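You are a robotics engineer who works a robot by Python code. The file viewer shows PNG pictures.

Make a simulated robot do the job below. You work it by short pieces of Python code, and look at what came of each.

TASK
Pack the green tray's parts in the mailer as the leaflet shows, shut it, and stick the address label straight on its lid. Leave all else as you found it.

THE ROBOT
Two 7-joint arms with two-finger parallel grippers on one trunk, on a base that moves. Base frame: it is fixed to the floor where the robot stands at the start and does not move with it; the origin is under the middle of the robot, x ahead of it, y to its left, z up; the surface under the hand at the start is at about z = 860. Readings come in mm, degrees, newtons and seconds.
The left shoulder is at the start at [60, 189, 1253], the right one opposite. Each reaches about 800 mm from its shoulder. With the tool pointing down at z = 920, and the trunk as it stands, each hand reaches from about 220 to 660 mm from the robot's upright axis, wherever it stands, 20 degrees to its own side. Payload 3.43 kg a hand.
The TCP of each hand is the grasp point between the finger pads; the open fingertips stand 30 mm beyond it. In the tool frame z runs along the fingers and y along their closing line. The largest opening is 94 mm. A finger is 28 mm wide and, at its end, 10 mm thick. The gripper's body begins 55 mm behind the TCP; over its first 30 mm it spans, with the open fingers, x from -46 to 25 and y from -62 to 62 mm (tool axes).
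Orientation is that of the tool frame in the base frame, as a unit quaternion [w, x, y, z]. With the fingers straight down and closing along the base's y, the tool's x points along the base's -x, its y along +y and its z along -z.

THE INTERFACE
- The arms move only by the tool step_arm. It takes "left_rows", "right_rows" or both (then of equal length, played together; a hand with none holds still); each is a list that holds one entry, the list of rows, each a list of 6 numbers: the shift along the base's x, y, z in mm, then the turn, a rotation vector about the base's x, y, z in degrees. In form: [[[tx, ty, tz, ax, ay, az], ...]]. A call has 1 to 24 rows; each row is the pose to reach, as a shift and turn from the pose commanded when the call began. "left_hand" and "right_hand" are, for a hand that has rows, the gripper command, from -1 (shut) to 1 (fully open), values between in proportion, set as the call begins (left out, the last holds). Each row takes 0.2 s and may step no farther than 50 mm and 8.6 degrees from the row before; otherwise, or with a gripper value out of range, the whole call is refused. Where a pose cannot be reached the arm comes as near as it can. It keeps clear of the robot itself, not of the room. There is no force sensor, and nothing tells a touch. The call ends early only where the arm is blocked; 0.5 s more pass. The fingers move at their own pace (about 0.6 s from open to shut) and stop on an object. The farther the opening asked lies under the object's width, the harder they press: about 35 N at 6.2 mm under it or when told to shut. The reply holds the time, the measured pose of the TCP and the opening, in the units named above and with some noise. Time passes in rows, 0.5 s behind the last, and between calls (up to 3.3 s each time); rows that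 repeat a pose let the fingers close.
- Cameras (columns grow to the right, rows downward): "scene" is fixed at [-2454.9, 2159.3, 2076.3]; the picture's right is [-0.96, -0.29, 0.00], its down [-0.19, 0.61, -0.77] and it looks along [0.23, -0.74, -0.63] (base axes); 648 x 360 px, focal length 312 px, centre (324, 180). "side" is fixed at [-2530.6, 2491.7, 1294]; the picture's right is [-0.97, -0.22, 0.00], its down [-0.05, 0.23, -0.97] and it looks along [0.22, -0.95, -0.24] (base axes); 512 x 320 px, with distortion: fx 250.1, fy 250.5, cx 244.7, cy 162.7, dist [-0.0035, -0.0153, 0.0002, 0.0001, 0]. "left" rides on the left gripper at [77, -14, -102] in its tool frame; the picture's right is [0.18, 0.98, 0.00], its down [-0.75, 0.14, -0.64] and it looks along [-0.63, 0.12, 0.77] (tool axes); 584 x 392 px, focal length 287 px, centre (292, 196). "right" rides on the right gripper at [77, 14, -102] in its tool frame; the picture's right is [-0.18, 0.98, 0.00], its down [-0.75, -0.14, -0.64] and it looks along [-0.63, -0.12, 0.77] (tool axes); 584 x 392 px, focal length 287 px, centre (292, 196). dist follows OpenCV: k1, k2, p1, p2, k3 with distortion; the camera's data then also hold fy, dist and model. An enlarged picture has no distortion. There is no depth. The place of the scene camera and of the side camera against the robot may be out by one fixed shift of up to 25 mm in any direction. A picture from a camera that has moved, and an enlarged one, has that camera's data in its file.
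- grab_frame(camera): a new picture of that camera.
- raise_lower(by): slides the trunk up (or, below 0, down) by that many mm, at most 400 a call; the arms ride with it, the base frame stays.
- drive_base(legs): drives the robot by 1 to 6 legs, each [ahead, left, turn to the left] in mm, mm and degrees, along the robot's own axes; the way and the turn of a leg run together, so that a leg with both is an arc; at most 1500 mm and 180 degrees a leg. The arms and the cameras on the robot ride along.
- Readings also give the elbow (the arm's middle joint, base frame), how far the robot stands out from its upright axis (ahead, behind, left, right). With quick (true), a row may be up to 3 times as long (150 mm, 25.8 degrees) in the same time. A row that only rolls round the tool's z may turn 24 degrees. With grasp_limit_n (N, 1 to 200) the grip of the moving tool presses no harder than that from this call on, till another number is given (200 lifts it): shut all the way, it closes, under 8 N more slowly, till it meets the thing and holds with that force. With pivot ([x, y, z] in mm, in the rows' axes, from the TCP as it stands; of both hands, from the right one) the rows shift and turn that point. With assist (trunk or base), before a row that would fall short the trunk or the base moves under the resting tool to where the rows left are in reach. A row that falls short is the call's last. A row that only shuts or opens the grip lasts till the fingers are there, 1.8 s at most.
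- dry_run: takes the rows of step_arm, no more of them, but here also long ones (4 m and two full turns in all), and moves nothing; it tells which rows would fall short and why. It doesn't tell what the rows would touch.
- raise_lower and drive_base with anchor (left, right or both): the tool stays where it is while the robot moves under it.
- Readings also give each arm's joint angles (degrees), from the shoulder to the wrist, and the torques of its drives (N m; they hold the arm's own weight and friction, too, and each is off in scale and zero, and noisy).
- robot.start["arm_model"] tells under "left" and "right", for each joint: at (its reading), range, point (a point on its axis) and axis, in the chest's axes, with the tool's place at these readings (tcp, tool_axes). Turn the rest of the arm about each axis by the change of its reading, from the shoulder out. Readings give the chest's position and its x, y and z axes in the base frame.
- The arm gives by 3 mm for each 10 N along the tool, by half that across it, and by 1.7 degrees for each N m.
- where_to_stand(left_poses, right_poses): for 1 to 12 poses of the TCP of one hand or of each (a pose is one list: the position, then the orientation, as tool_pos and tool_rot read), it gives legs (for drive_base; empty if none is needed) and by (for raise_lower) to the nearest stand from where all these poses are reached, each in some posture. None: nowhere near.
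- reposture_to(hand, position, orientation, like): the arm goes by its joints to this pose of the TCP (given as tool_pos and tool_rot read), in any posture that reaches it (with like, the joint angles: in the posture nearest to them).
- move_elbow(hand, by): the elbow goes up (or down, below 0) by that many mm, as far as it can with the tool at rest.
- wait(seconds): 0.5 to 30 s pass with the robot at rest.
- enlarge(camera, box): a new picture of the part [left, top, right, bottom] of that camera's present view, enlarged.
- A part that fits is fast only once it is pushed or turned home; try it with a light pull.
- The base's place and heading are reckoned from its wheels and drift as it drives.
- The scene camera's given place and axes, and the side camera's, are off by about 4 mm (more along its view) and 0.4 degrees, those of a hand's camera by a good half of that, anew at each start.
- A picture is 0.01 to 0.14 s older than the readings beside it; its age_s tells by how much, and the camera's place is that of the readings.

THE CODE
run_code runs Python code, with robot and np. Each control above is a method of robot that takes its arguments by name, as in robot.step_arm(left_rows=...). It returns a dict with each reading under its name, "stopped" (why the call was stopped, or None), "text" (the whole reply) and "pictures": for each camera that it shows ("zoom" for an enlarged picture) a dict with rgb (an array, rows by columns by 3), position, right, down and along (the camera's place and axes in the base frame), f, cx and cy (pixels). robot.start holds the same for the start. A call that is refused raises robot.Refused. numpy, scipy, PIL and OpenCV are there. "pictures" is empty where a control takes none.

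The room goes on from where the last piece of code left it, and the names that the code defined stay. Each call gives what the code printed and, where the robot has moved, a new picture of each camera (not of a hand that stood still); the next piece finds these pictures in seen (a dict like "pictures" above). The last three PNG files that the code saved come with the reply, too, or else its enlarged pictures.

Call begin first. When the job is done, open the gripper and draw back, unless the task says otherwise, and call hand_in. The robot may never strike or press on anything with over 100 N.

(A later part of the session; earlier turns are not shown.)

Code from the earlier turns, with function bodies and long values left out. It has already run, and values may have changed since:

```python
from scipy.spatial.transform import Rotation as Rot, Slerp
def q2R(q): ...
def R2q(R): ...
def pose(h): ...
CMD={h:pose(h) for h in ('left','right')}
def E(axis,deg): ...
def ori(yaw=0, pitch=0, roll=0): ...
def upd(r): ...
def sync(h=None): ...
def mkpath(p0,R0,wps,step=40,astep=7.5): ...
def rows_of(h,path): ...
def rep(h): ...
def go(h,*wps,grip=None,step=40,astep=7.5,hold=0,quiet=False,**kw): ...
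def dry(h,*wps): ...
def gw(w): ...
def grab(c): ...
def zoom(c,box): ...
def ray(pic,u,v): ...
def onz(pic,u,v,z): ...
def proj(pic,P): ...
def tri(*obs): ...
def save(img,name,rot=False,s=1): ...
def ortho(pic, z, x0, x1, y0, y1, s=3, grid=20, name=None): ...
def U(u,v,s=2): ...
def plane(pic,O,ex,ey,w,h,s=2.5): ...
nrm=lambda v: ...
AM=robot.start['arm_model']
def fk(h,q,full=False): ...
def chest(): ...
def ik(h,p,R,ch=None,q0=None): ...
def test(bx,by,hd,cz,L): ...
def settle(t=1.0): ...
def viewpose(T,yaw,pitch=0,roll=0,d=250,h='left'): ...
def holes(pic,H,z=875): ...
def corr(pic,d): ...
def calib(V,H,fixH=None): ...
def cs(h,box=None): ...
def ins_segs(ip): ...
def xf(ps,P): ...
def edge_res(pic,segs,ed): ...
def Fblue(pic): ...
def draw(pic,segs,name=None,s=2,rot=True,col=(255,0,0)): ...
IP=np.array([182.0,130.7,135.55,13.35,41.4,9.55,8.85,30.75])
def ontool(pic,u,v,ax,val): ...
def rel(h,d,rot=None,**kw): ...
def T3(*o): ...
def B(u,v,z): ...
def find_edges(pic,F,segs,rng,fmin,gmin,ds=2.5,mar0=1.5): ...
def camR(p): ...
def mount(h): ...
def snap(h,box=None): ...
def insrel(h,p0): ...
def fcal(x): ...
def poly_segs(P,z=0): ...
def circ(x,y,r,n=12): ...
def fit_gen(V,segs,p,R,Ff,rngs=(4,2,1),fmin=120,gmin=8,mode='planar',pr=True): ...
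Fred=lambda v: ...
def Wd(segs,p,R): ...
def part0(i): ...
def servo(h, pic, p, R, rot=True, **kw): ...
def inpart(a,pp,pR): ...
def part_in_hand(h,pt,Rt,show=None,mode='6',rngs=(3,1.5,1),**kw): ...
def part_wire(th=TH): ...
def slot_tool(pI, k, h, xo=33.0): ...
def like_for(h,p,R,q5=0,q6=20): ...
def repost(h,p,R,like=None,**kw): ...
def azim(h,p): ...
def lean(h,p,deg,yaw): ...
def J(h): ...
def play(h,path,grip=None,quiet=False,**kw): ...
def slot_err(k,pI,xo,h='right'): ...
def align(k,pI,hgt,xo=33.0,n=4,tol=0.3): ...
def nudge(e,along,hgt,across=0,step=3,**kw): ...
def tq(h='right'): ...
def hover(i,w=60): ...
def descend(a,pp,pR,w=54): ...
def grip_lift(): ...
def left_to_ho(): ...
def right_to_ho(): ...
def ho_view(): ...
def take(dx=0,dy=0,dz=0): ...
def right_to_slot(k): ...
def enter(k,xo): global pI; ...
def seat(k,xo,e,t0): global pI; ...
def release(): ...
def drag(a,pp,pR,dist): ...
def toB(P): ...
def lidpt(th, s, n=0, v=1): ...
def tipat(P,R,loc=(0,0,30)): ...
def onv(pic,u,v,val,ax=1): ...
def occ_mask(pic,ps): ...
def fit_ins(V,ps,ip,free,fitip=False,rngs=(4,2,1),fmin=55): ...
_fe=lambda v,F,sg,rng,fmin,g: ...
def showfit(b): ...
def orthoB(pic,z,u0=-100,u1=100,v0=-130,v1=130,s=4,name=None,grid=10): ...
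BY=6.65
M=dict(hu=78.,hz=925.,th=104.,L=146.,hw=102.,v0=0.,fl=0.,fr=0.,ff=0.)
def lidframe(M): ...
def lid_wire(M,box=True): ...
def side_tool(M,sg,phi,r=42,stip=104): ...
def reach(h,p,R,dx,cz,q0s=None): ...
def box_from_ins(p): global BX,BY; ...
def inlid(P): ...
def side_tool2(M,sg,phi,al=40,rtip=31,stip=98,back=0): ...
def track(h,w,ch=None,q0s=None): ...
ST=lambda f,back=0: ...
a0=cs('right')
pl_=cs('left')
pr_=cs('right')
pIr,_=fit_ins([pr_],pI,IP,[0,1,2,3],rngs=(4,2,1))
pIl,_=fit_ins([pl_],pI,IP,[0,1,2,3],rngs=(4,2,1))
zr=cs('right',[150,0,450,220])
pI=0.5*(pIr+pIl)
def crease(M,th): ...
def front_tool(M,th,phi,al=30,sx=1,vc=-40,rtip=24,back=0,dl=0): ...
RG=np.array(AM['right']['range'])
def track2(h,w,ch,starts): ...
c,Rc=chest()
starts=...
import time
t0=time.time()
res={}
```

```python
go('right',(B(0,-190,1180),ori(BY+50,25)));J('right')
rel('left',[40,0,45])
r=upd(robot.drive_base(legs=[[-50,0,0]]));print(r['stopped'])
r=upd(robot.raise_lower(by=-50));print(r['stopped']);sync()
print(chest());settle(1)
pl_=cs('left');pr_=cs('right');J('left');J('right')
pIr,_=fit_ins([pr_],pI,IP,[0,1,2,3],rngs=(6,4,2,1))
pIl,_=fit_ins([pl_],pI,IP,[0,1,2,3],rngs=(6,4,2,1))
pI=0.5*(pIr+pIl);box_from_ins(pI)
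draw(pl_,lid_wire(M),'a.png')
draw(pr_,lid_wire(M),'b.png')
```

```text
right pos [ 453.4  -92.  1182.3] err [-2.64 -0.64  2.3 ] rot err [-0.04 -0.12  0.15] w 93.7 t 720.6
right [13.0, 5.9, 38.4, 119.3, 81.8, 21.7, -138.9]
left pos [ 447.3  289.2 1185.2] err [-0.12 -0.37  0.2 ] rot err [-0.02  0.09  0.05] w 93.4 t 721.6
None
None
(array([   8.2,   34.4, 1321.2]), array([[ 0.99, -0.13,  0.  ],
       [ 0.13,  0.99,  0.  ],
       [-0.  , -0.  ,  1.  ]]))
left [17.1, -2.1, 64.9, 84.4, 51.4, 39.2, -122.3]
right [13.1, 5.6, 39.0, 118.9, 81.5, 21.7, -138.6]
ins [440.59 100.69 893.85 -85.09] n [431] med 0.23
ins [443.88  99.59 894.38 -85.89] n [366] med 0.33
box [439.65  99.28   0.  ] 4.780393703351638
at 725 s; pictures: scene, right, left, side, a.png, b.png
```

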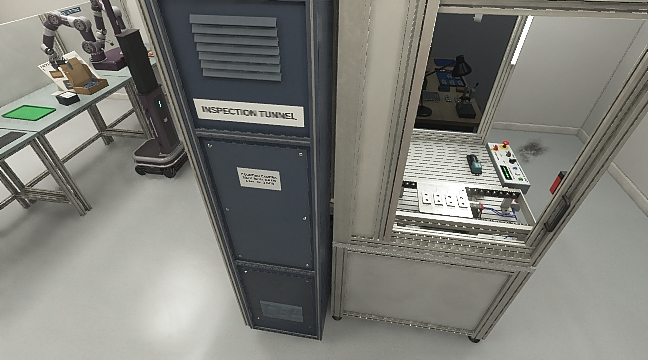

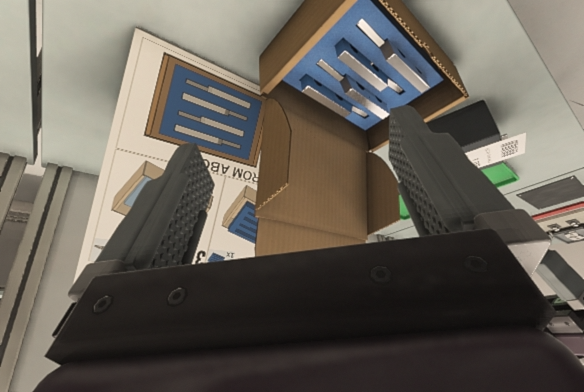

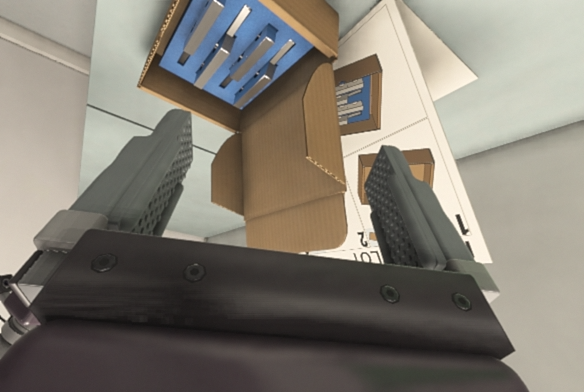

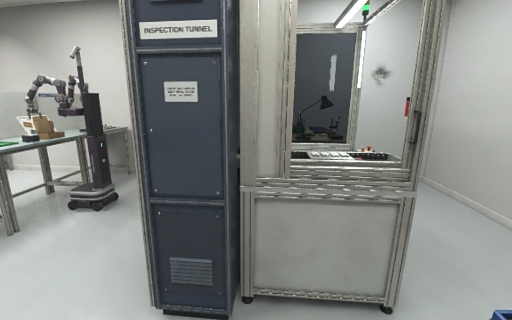

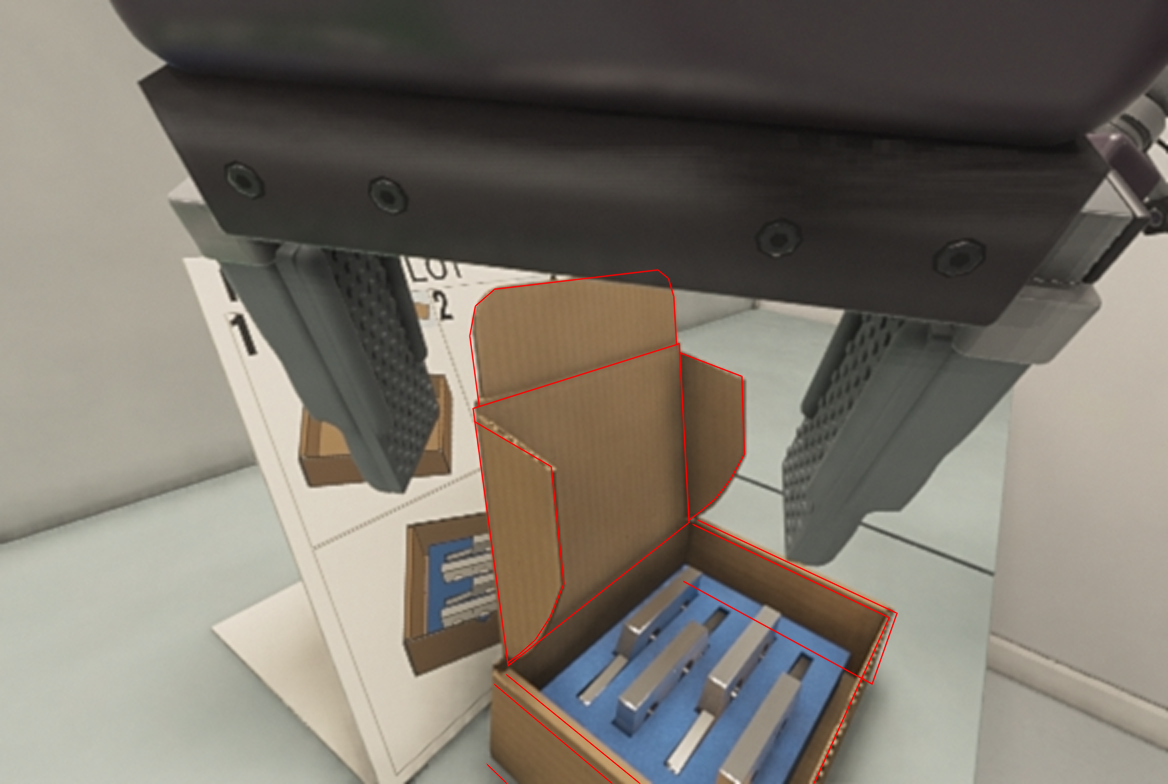

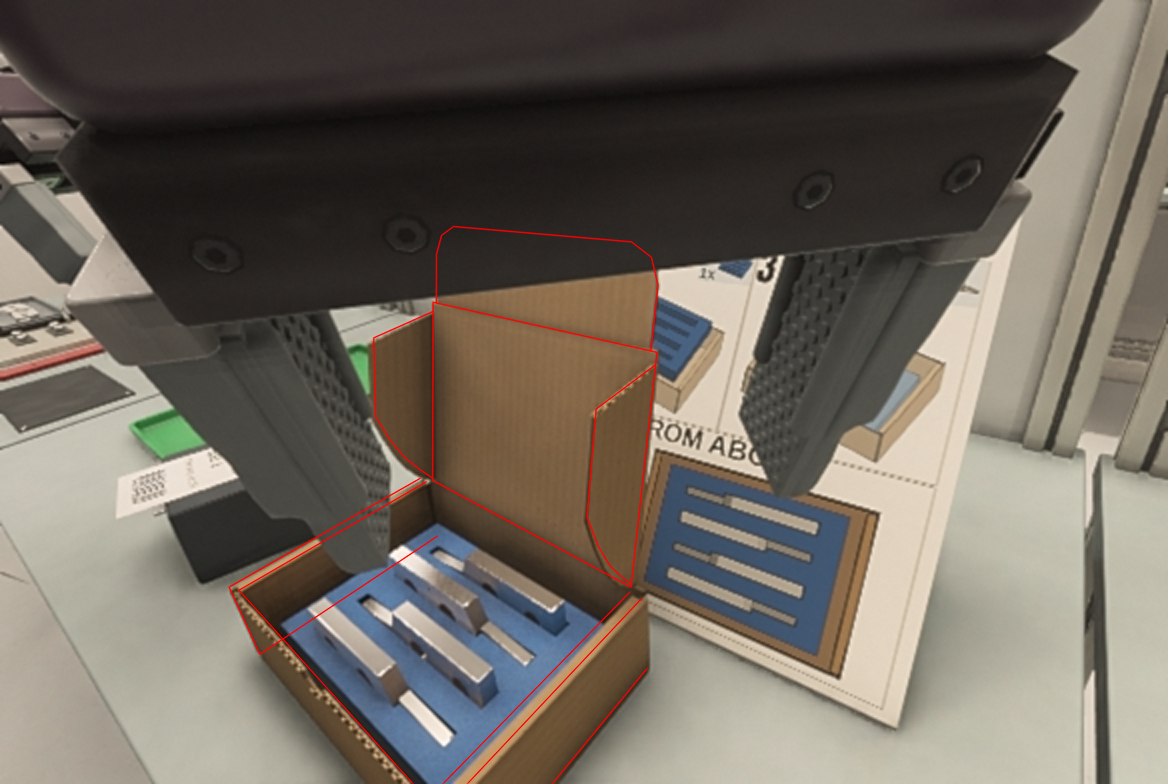

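```python
FT=lambda th,f,back=0,dl=0:front_tool(M,th,f,45,1,vc=-35,rtip=26,back=back,dl=dl)
p0,R0=FT(103,0,80)
q0,e=ik('right',p0,R0,q0=[2,63,4,63,-131,-71,71]);print(p0,np.round(q0),e)
pf=B(-40,-290,1220)
qf,e=ik('right',pf,R0,q0=q0);print(pf,np.round(qf),e)
go('right',(B(-50,-280,1210),CMD['right'][1]));J('right')
repost('right',pf,R0,like=qf)
w=[(p0,R0),FT(103,0)]+[FT(103,f) for f in range(10,101,10)]+[FT(th,th-3) for th in range(93,42,-10)]
dry('right',*w)
```

```text
[ 583.34   -3.39 1170.33] [   8.   60.    3.   64. -135.  -77.   70.] 0.0
[ 423.95 -193.05 1220.  ] [  35.   33.   11.   97. -148.  -78.   46.] 0.0
right pos [ 414.  -184.8 1209.1] err [ 0.85 -0.88 -0.9 ] rot err [-0.05  0.1   0.01] w 93.7 t 726.5
right [29.9, 8.5, 16.4, 123.9, 46.8, 34.4, -116.9]
right pos [ 424.9 -193.  1220.9] err [0.95 0.05 0.9 ] rot err [-0.12  0.07 -0.21] w 93.7 t 730.7
None [34.4, 37.5, -0.6, 103.3, -148.0, -77.9, 46.2]
every row is in reach
at 731 s; pictures: scene, right, side
```

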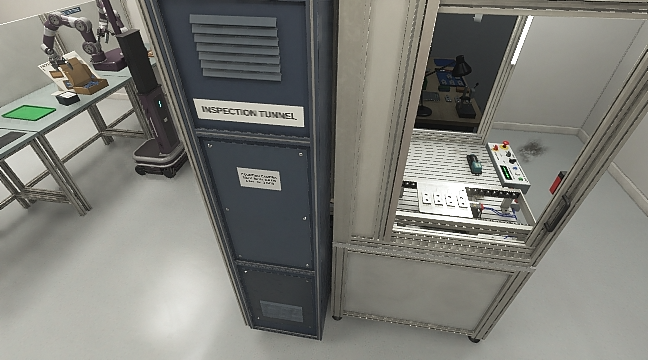

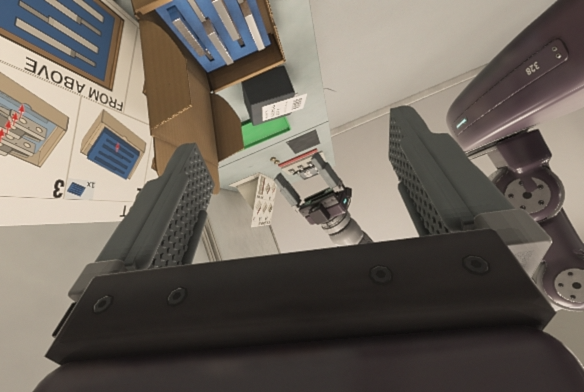

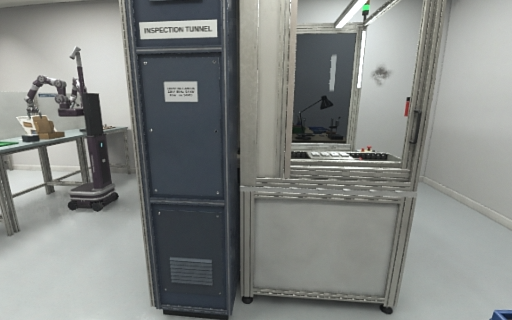

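```python
go('right',FT(103,0,110),FT(103,0,65),grip=gw(50));settle(1)
pl_=cs('left');pr_=cs('right');J('right')
draw(pl_,lid_wire(M),'a.png')
draw(pr_,lid_wire(M),'b.png')
```

```text
right pos [ 579.5    6.6 1160.5] err [-0.58 -0.38  0.51] rot err [-0.12  0.22 -0.15] w 50.0 t 733.5
right [6.6, 63.0, -4.7, 69.5, -134.0, -74.8, 69.9]
at 735 s; pictures: scene, right, side, a.png, b.png
```

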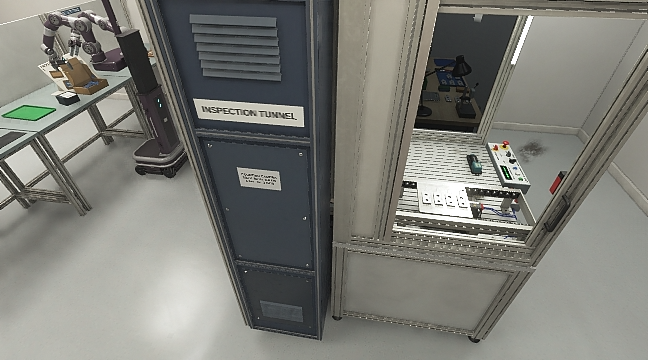

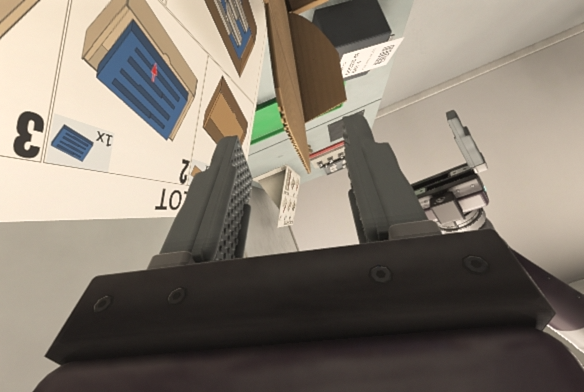

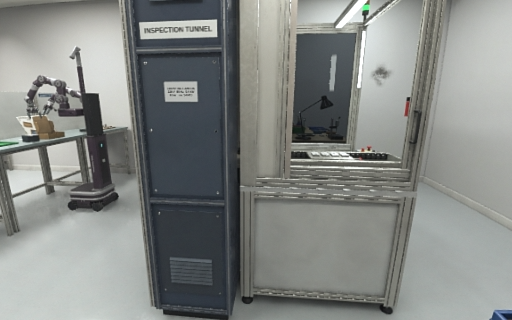

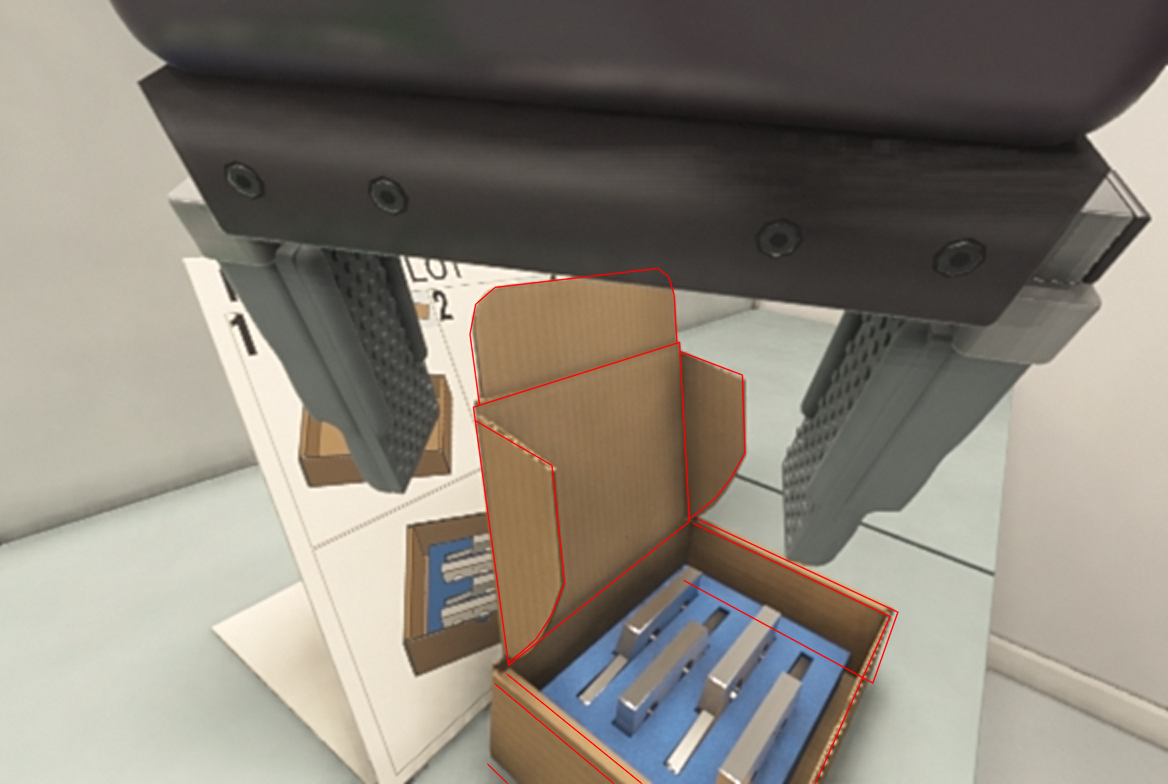

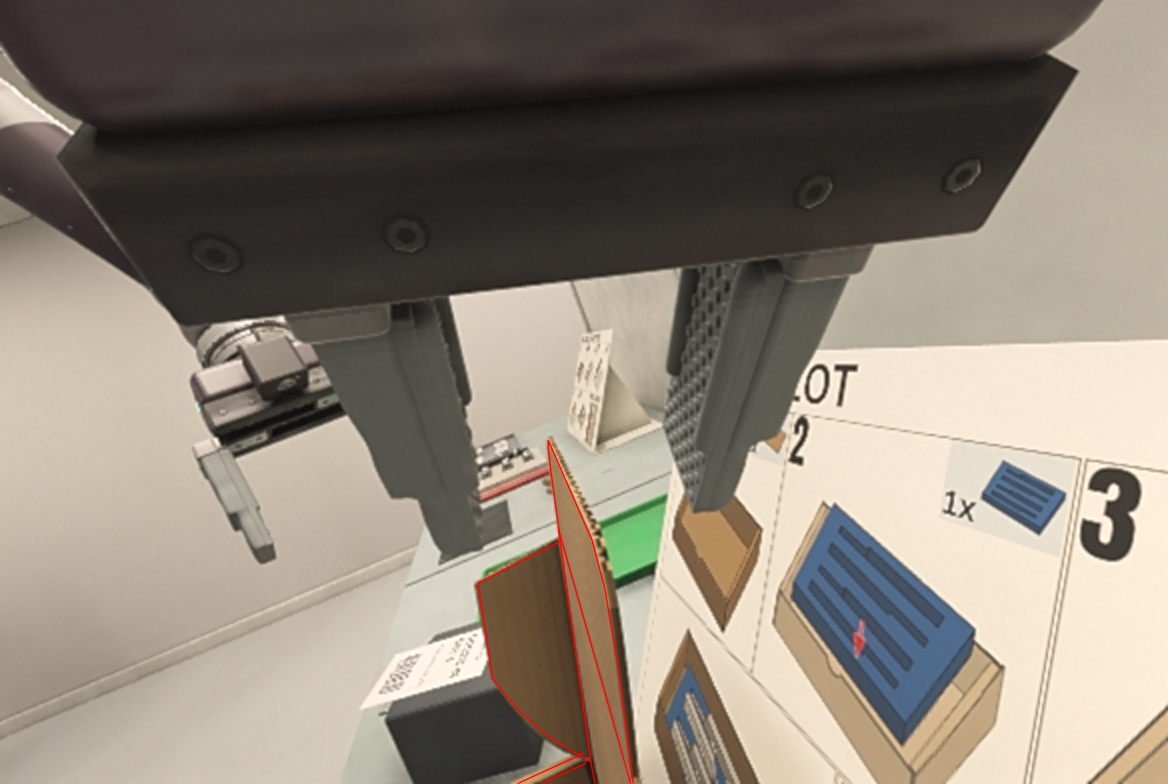

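```python
TH=103.6;M['th']=TH
go('right',FT(TH,0),step=20)
rel('right',[0,0,0],grip=-1,hold=4,grasp_limit_n=200)
go('right',*[FT(TH,f) for f in range(5,51,5)],astep=5.5);settle(.7)
pl_=cs('left');pr_=cs('right');J('right');M['ff']=50
fit_ins([pl_],pI,IP,[0,1,2,3],rngs=(4,2,1))
draw(pl_,lid_wire(M),'a.png')
draw(pr_,lid_wire(M),'b.png')
```

```text
right pos [ 568.9   52.5 1114.6] err [ 0.97  0.41 -0.14] rot err [-0.12 -0.07  0.16] w 50.0 t 735.9
right pos [ 568.5   52.5 1114.7] err [ 0.57  0.41 -0.04] rot err [-0.14 -0.01  0.01] w 6.4 t 737.5
right pos [ 528.2   46.4 1108.9] err [-0.74 -2.43  2.05] rot err [-0.27 -0.   -0.24] w 6.4 t 740.0
right [1.1, 39.7, 25.1, 100.4, -67.6, -48.2, -29.7]
ins [447.05  98.91 893.05 -86.24] n [369] med 0.3
at 741 s; pictures: scene, right, side, a.png, b.png
```

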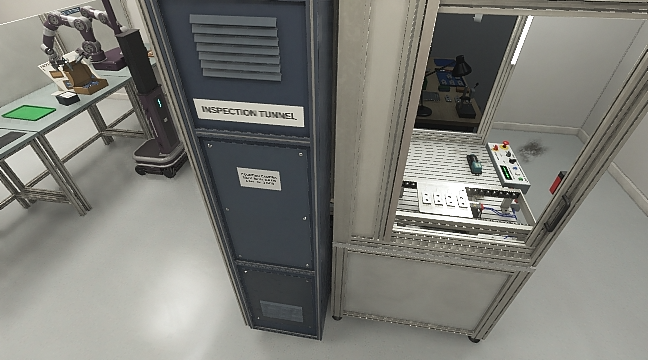

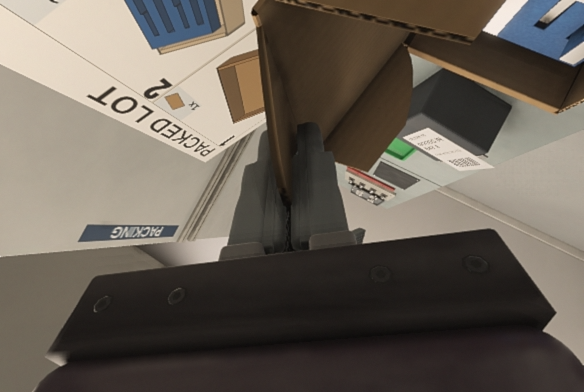

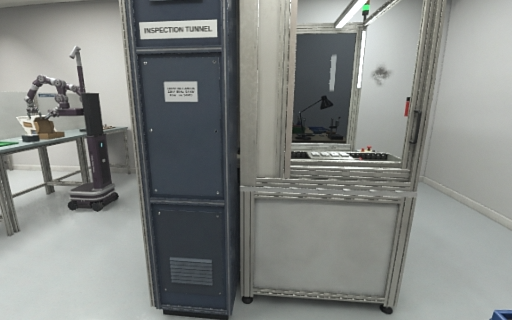

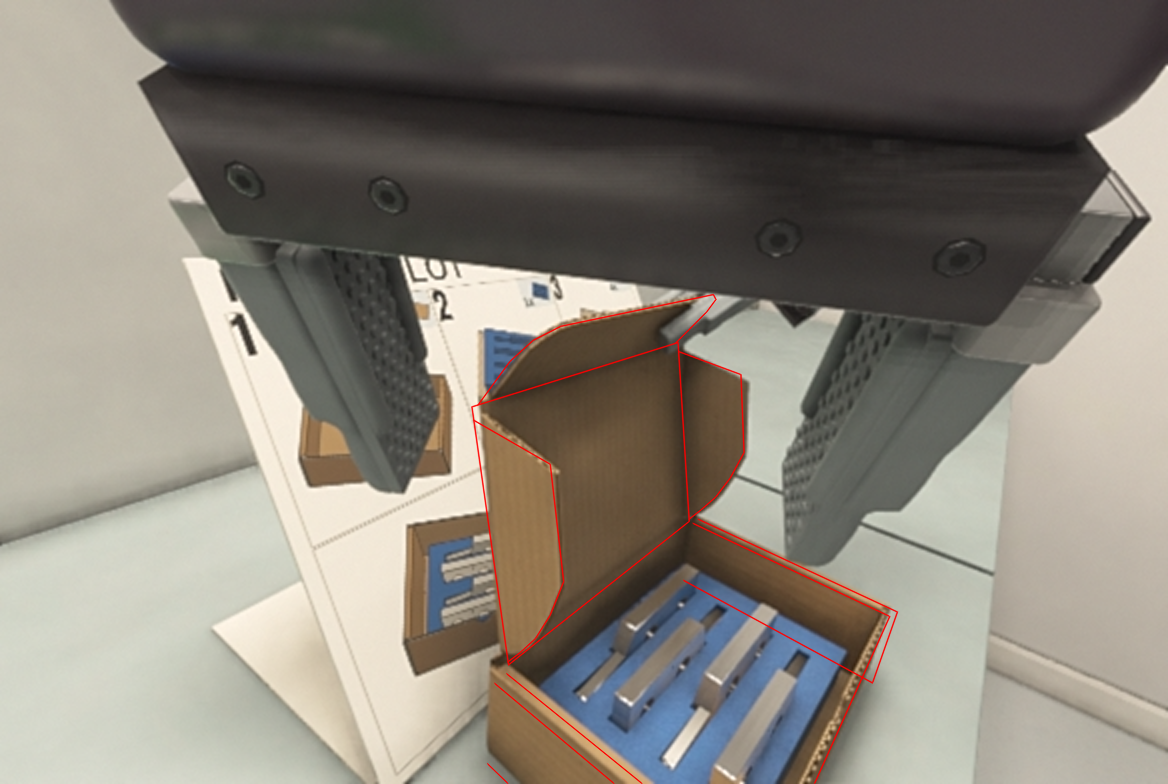

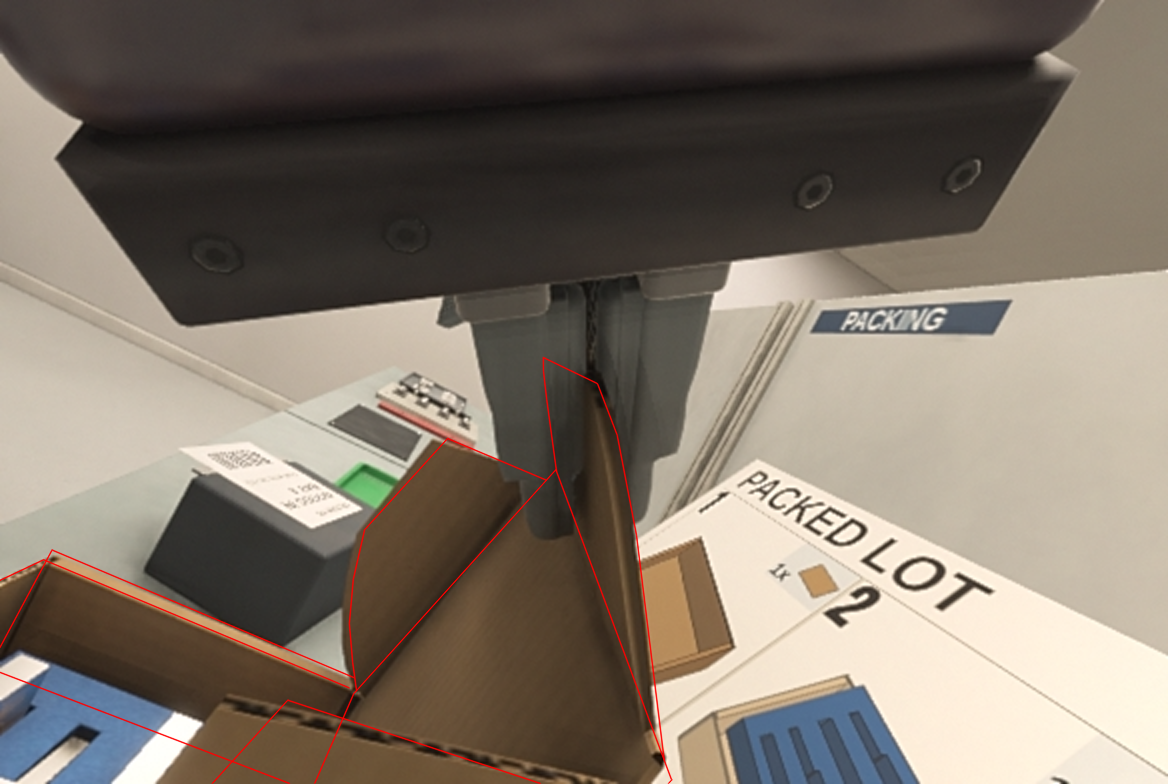

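```python
go('right',*[FT(TH-(f-50)*0.04,f-(f-50)*0.04) for f in range(55,101,5)],astep=5.5);settle(.7)
pl_=cs('left');pr_=cs('right');J('right');M['ff']=95;M['th']=99
pn,_=fit_ins([pl_],pI,IP,[0,1,2,3],rngs=(6,4,2,1))
draw(pl_,lid_wire(M),'a.png')
draw(pr_,lid_wire(M),'b.png')
```

```text
right pos [ 505.6   45.5 1074. ] err [ 0.72 -1.32  1.06] rot err [-0.17 -0.14 -0.34] w 6.4 t 743.0
right [0.6, 52.3, 47.5, 86.5, -42.5, -92.2, -92.0]
ins [448.16  99.45 893.42 -85.92] n [375] med 0.29
at 744 s; pictures: scene, right, side, a.png, b.png
```

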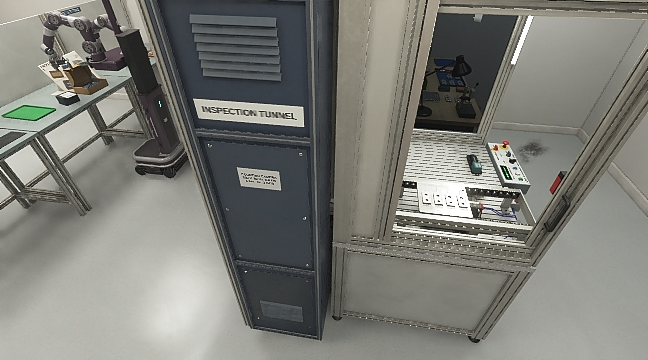

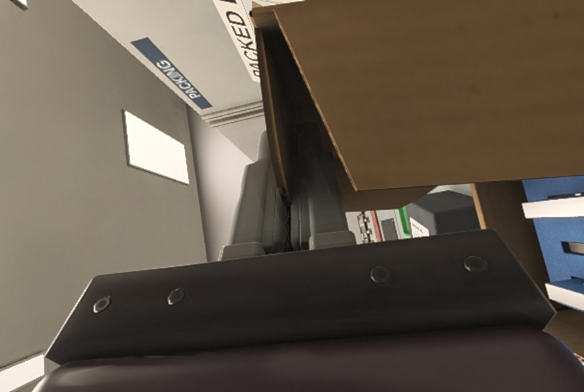

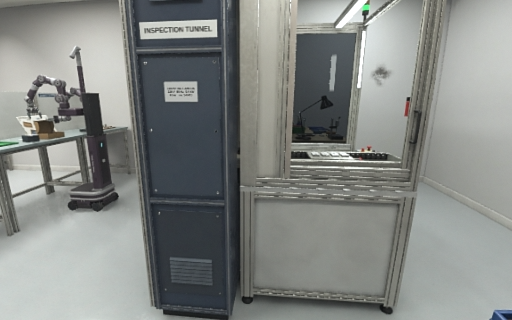

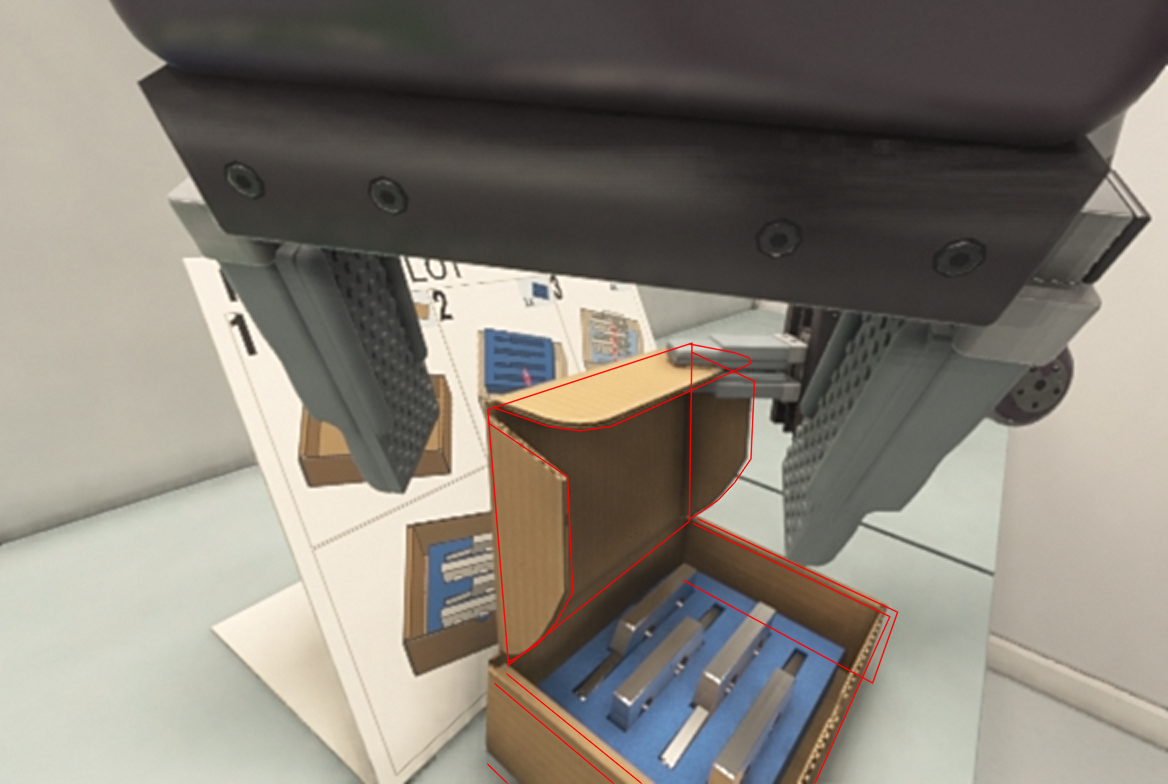

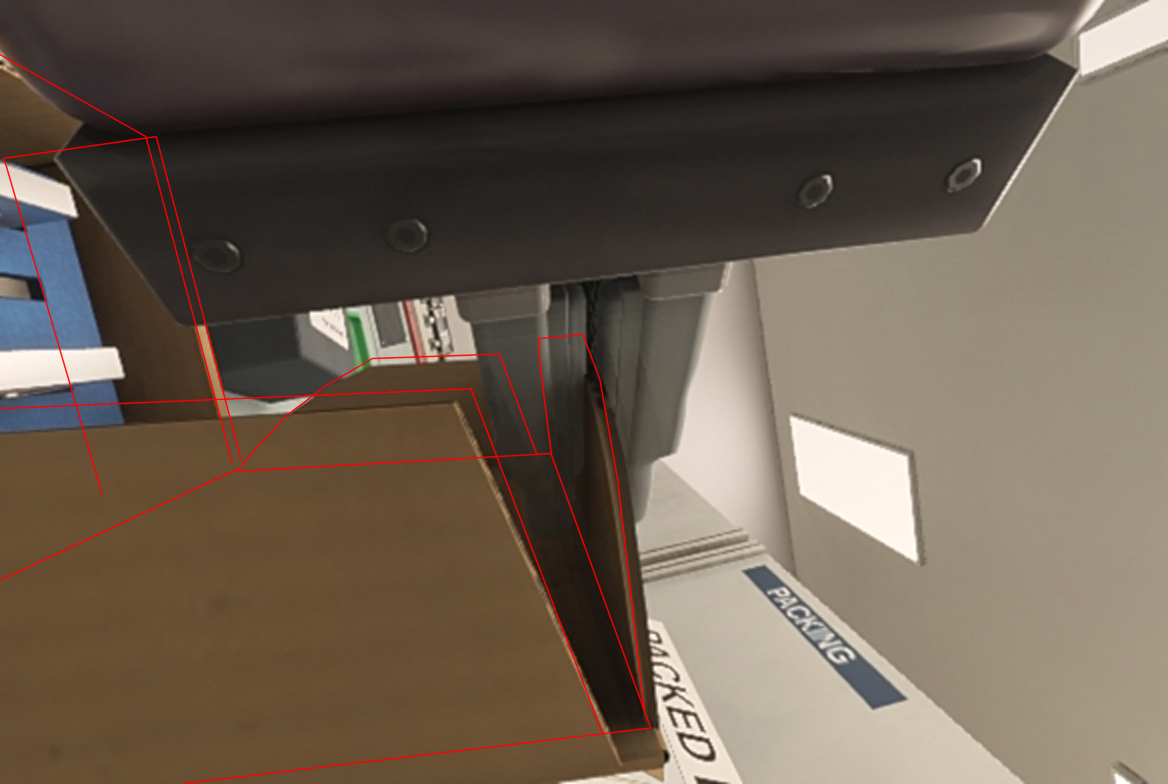

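```python
pI=pI+np.r_[(pn-pIl)[:2],0,0,np.zeros(len(pI)-4)];pIl=pn;box_from_ins(pI)
TH0=97.8;P0,R0=CMD['right']
ARC=lambda th,dpsi=0:(crease(M,th)+Rot.from_rotvec(E('z',BY).apply([0,1,0])*np.radians(dpsi)).apply(P0-crease(M,TH0)),Rot.from_rotvec(E('z',BY).apply([0,1,0])*np.radians(dpsi))*R0)
dry('right',*[ARC(t) for t in range(90,24,-8)])
go('right',*[ARC(t) for t in range(94,61,-4)]);settle(.7)
pl_=cs('left');pr_=cs('right');J('right');M['ff']=58;M['th']=62
pn,_=fit_ins([pl_],pIl,IP,[0,1,2,3],rngs=(6,4,2,1))
draw(pl_,lid_wire(M),'a.png')
draw(pr_,lid_wire(M),'b.png')
```

```text
box [443.93  99.13   0.  ] 4.780393703351638
every row is in reach
right pos [ 415.3   37.8 1058.3] err [-0.33 -1.55  1.31] rot err [-0.04 -0.71 -0.49] w 6.5 t 745.9
right [-0.7, 52.4, 58.4, 91.8, -42.8, -104.8, -103.1]
ins [447.75 100.95 893.75 -85.75] n [246] med 0.2
at 747 s; pictures: scene, right, side, a.png, b.png
```

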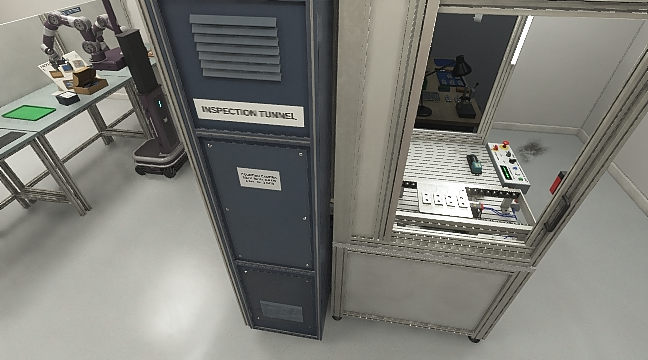

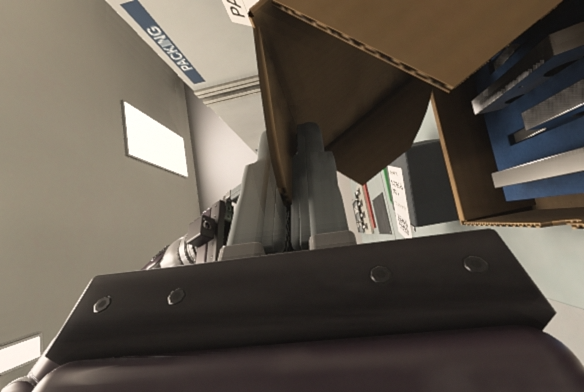

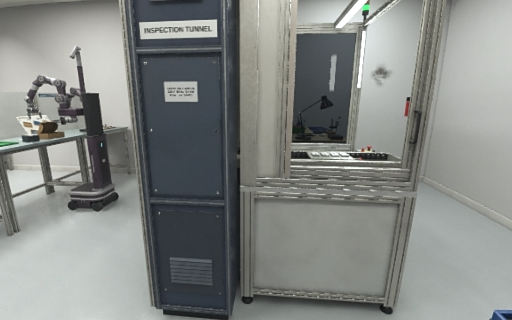

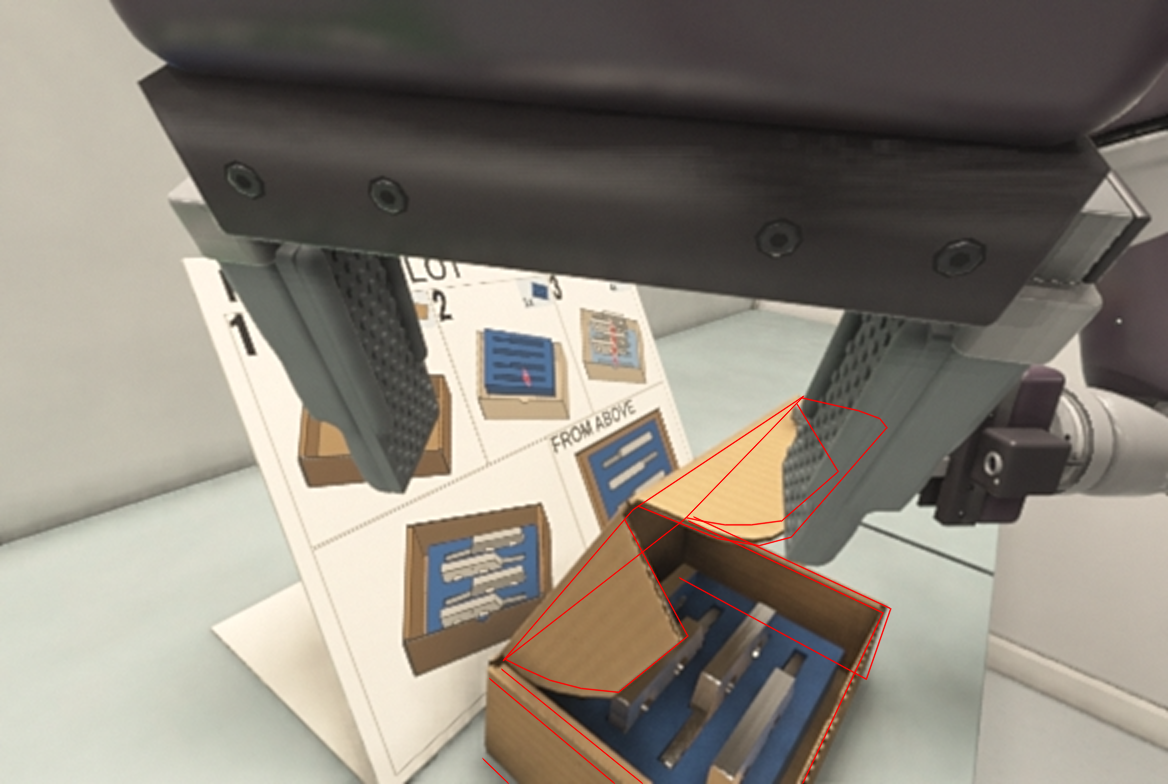

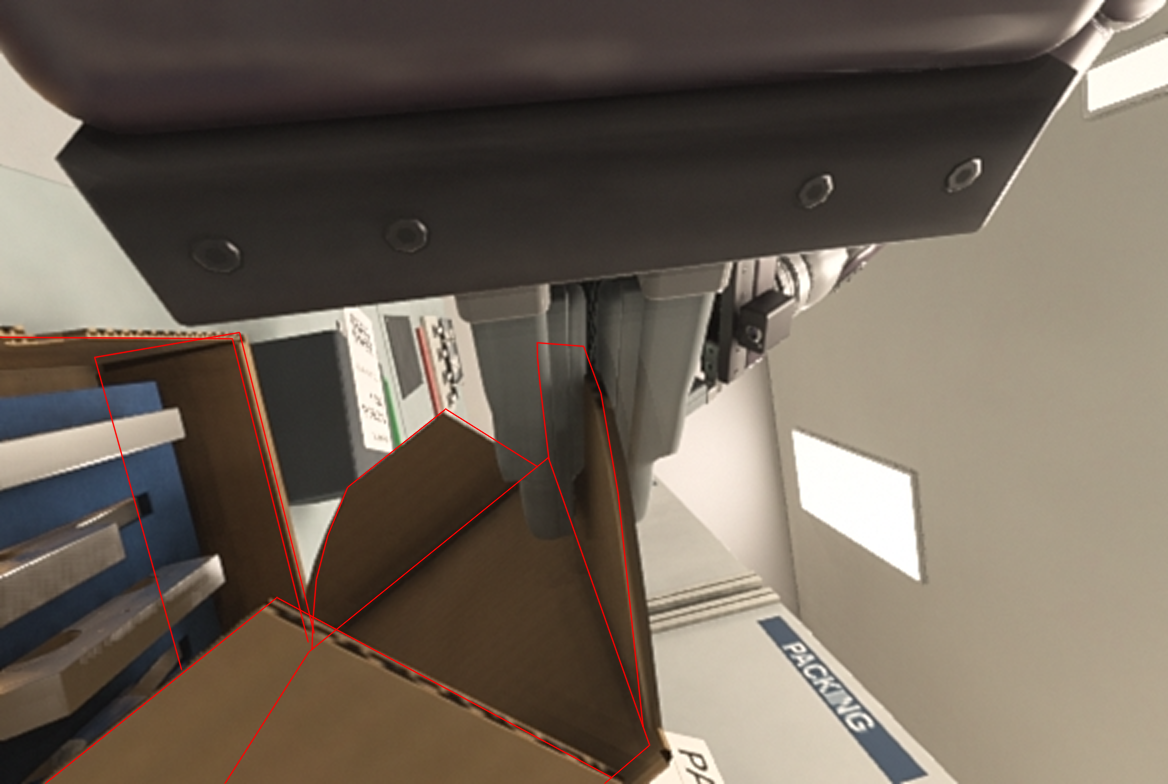

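```python
go('right',*[ARC(t) for t in range(59,43,-3)]);settle(.7)
a0=cs('left');M['ff']=42;M['th']=44
draw(a0,lid_wire(M),'c.png')
fit_ins([a0],pIl,IP,[0,1,2,3],rngs=(4,2,1))
a1=cs('right');draw(a1,lid_wire(M),'b.png')
```

```text
right pos [ 377.9   35.2 1030.8] err [-0.88 -1.07  1.68] rot err [-0.05 -0.53 -0.16] w 6.5 t 748.2
ins [448.26 100.2  892.35 -85.8 ] n [79] med 0.23
at 749 s; pictures: scene, right, side, c.png, b.png
```

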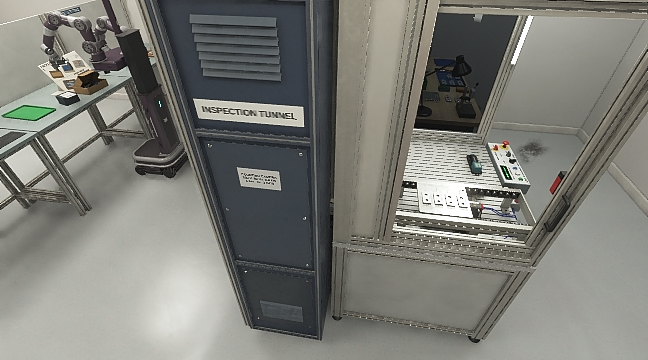

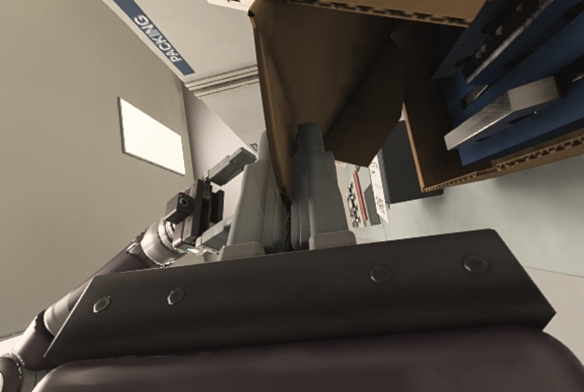

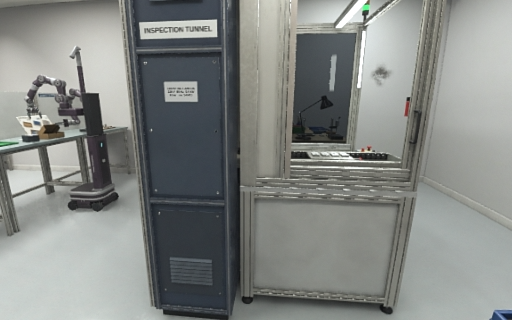

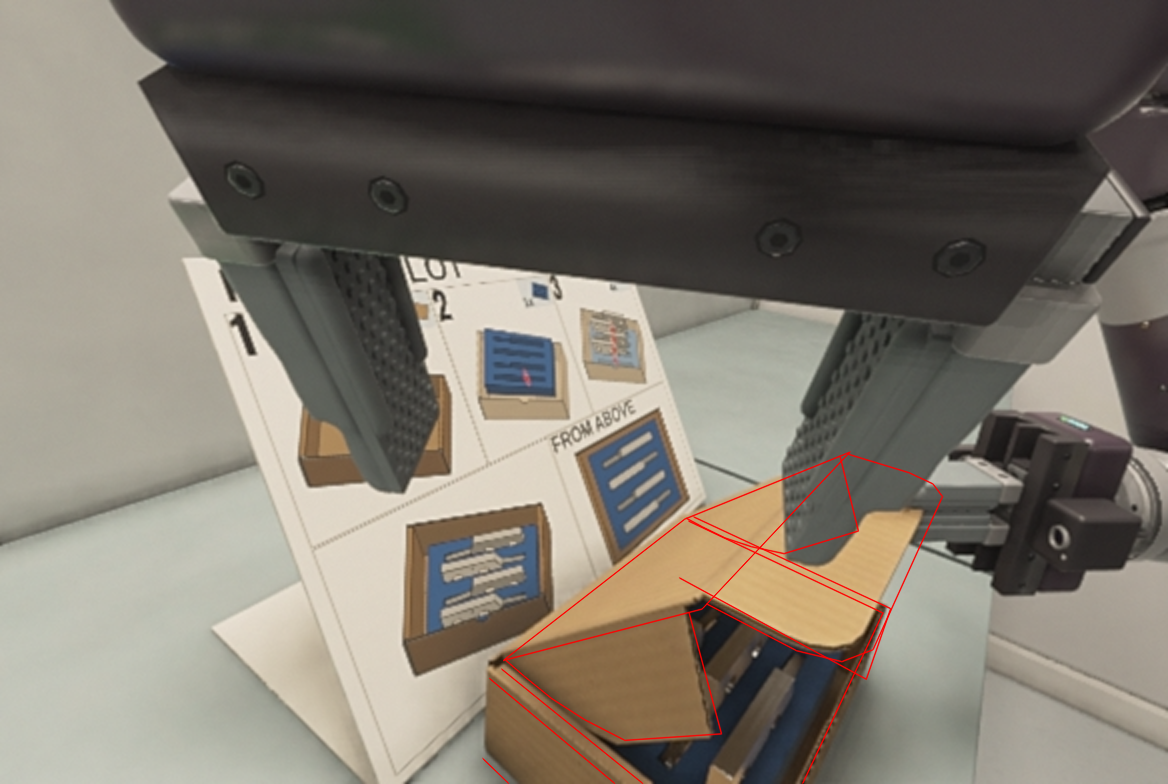

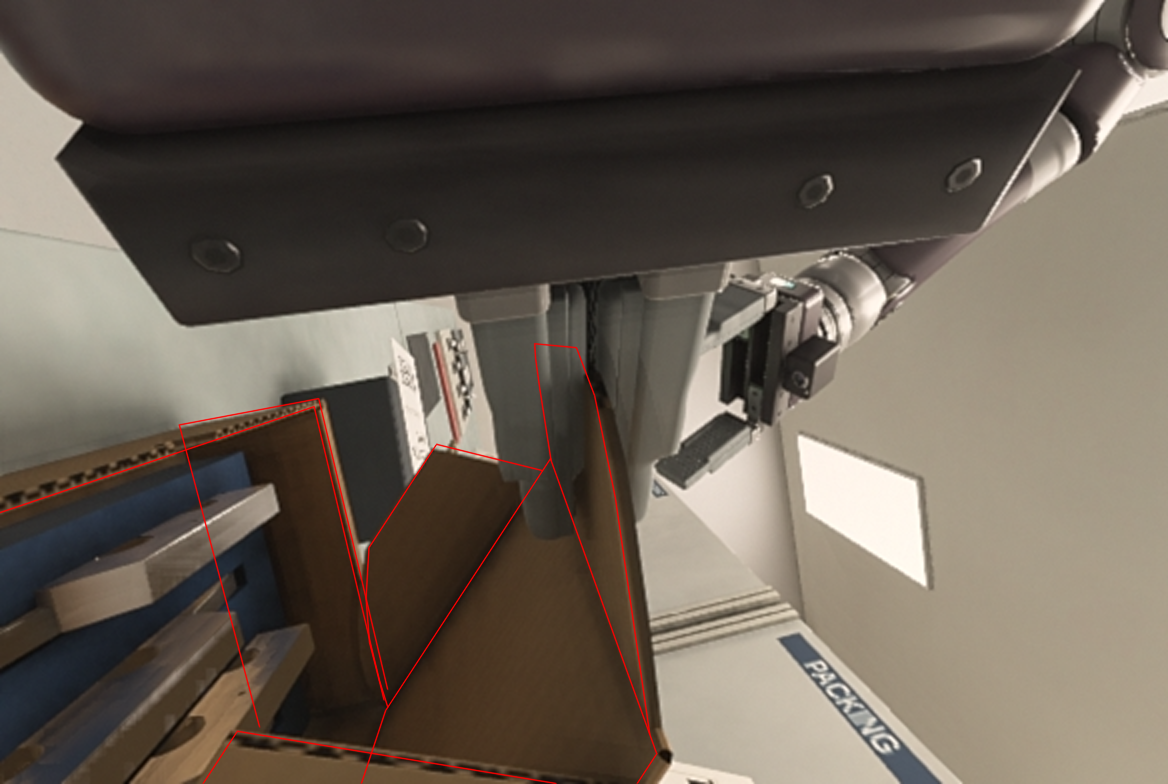

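```python
go('right',*[ARC(t) for t in range(41,31,-3)]);settle(.7);J('right')
a0=cs('left');M['ff']=29;M['th']=32
draw(a0,lid_wire(M),'c.png')
a1=cs('right');draw(a1,lid_wire(M),'b.png')
z=zoom('scene',[40,40,148,100]);save(z,'a.png',False,2)
```

```text
right pos [ 358.3   34.8 1004.7] err [-1.49  0.12 -0.04] rot err [-0.05 -0.53 -0.16] w 6.5 t 750.1
right [-1.9, 64.9, 63.7, 82.9, -43.7, -111.5, -109.0]
at 751 s; pictures: scene, right, side, c.png, b.png, a.png
```

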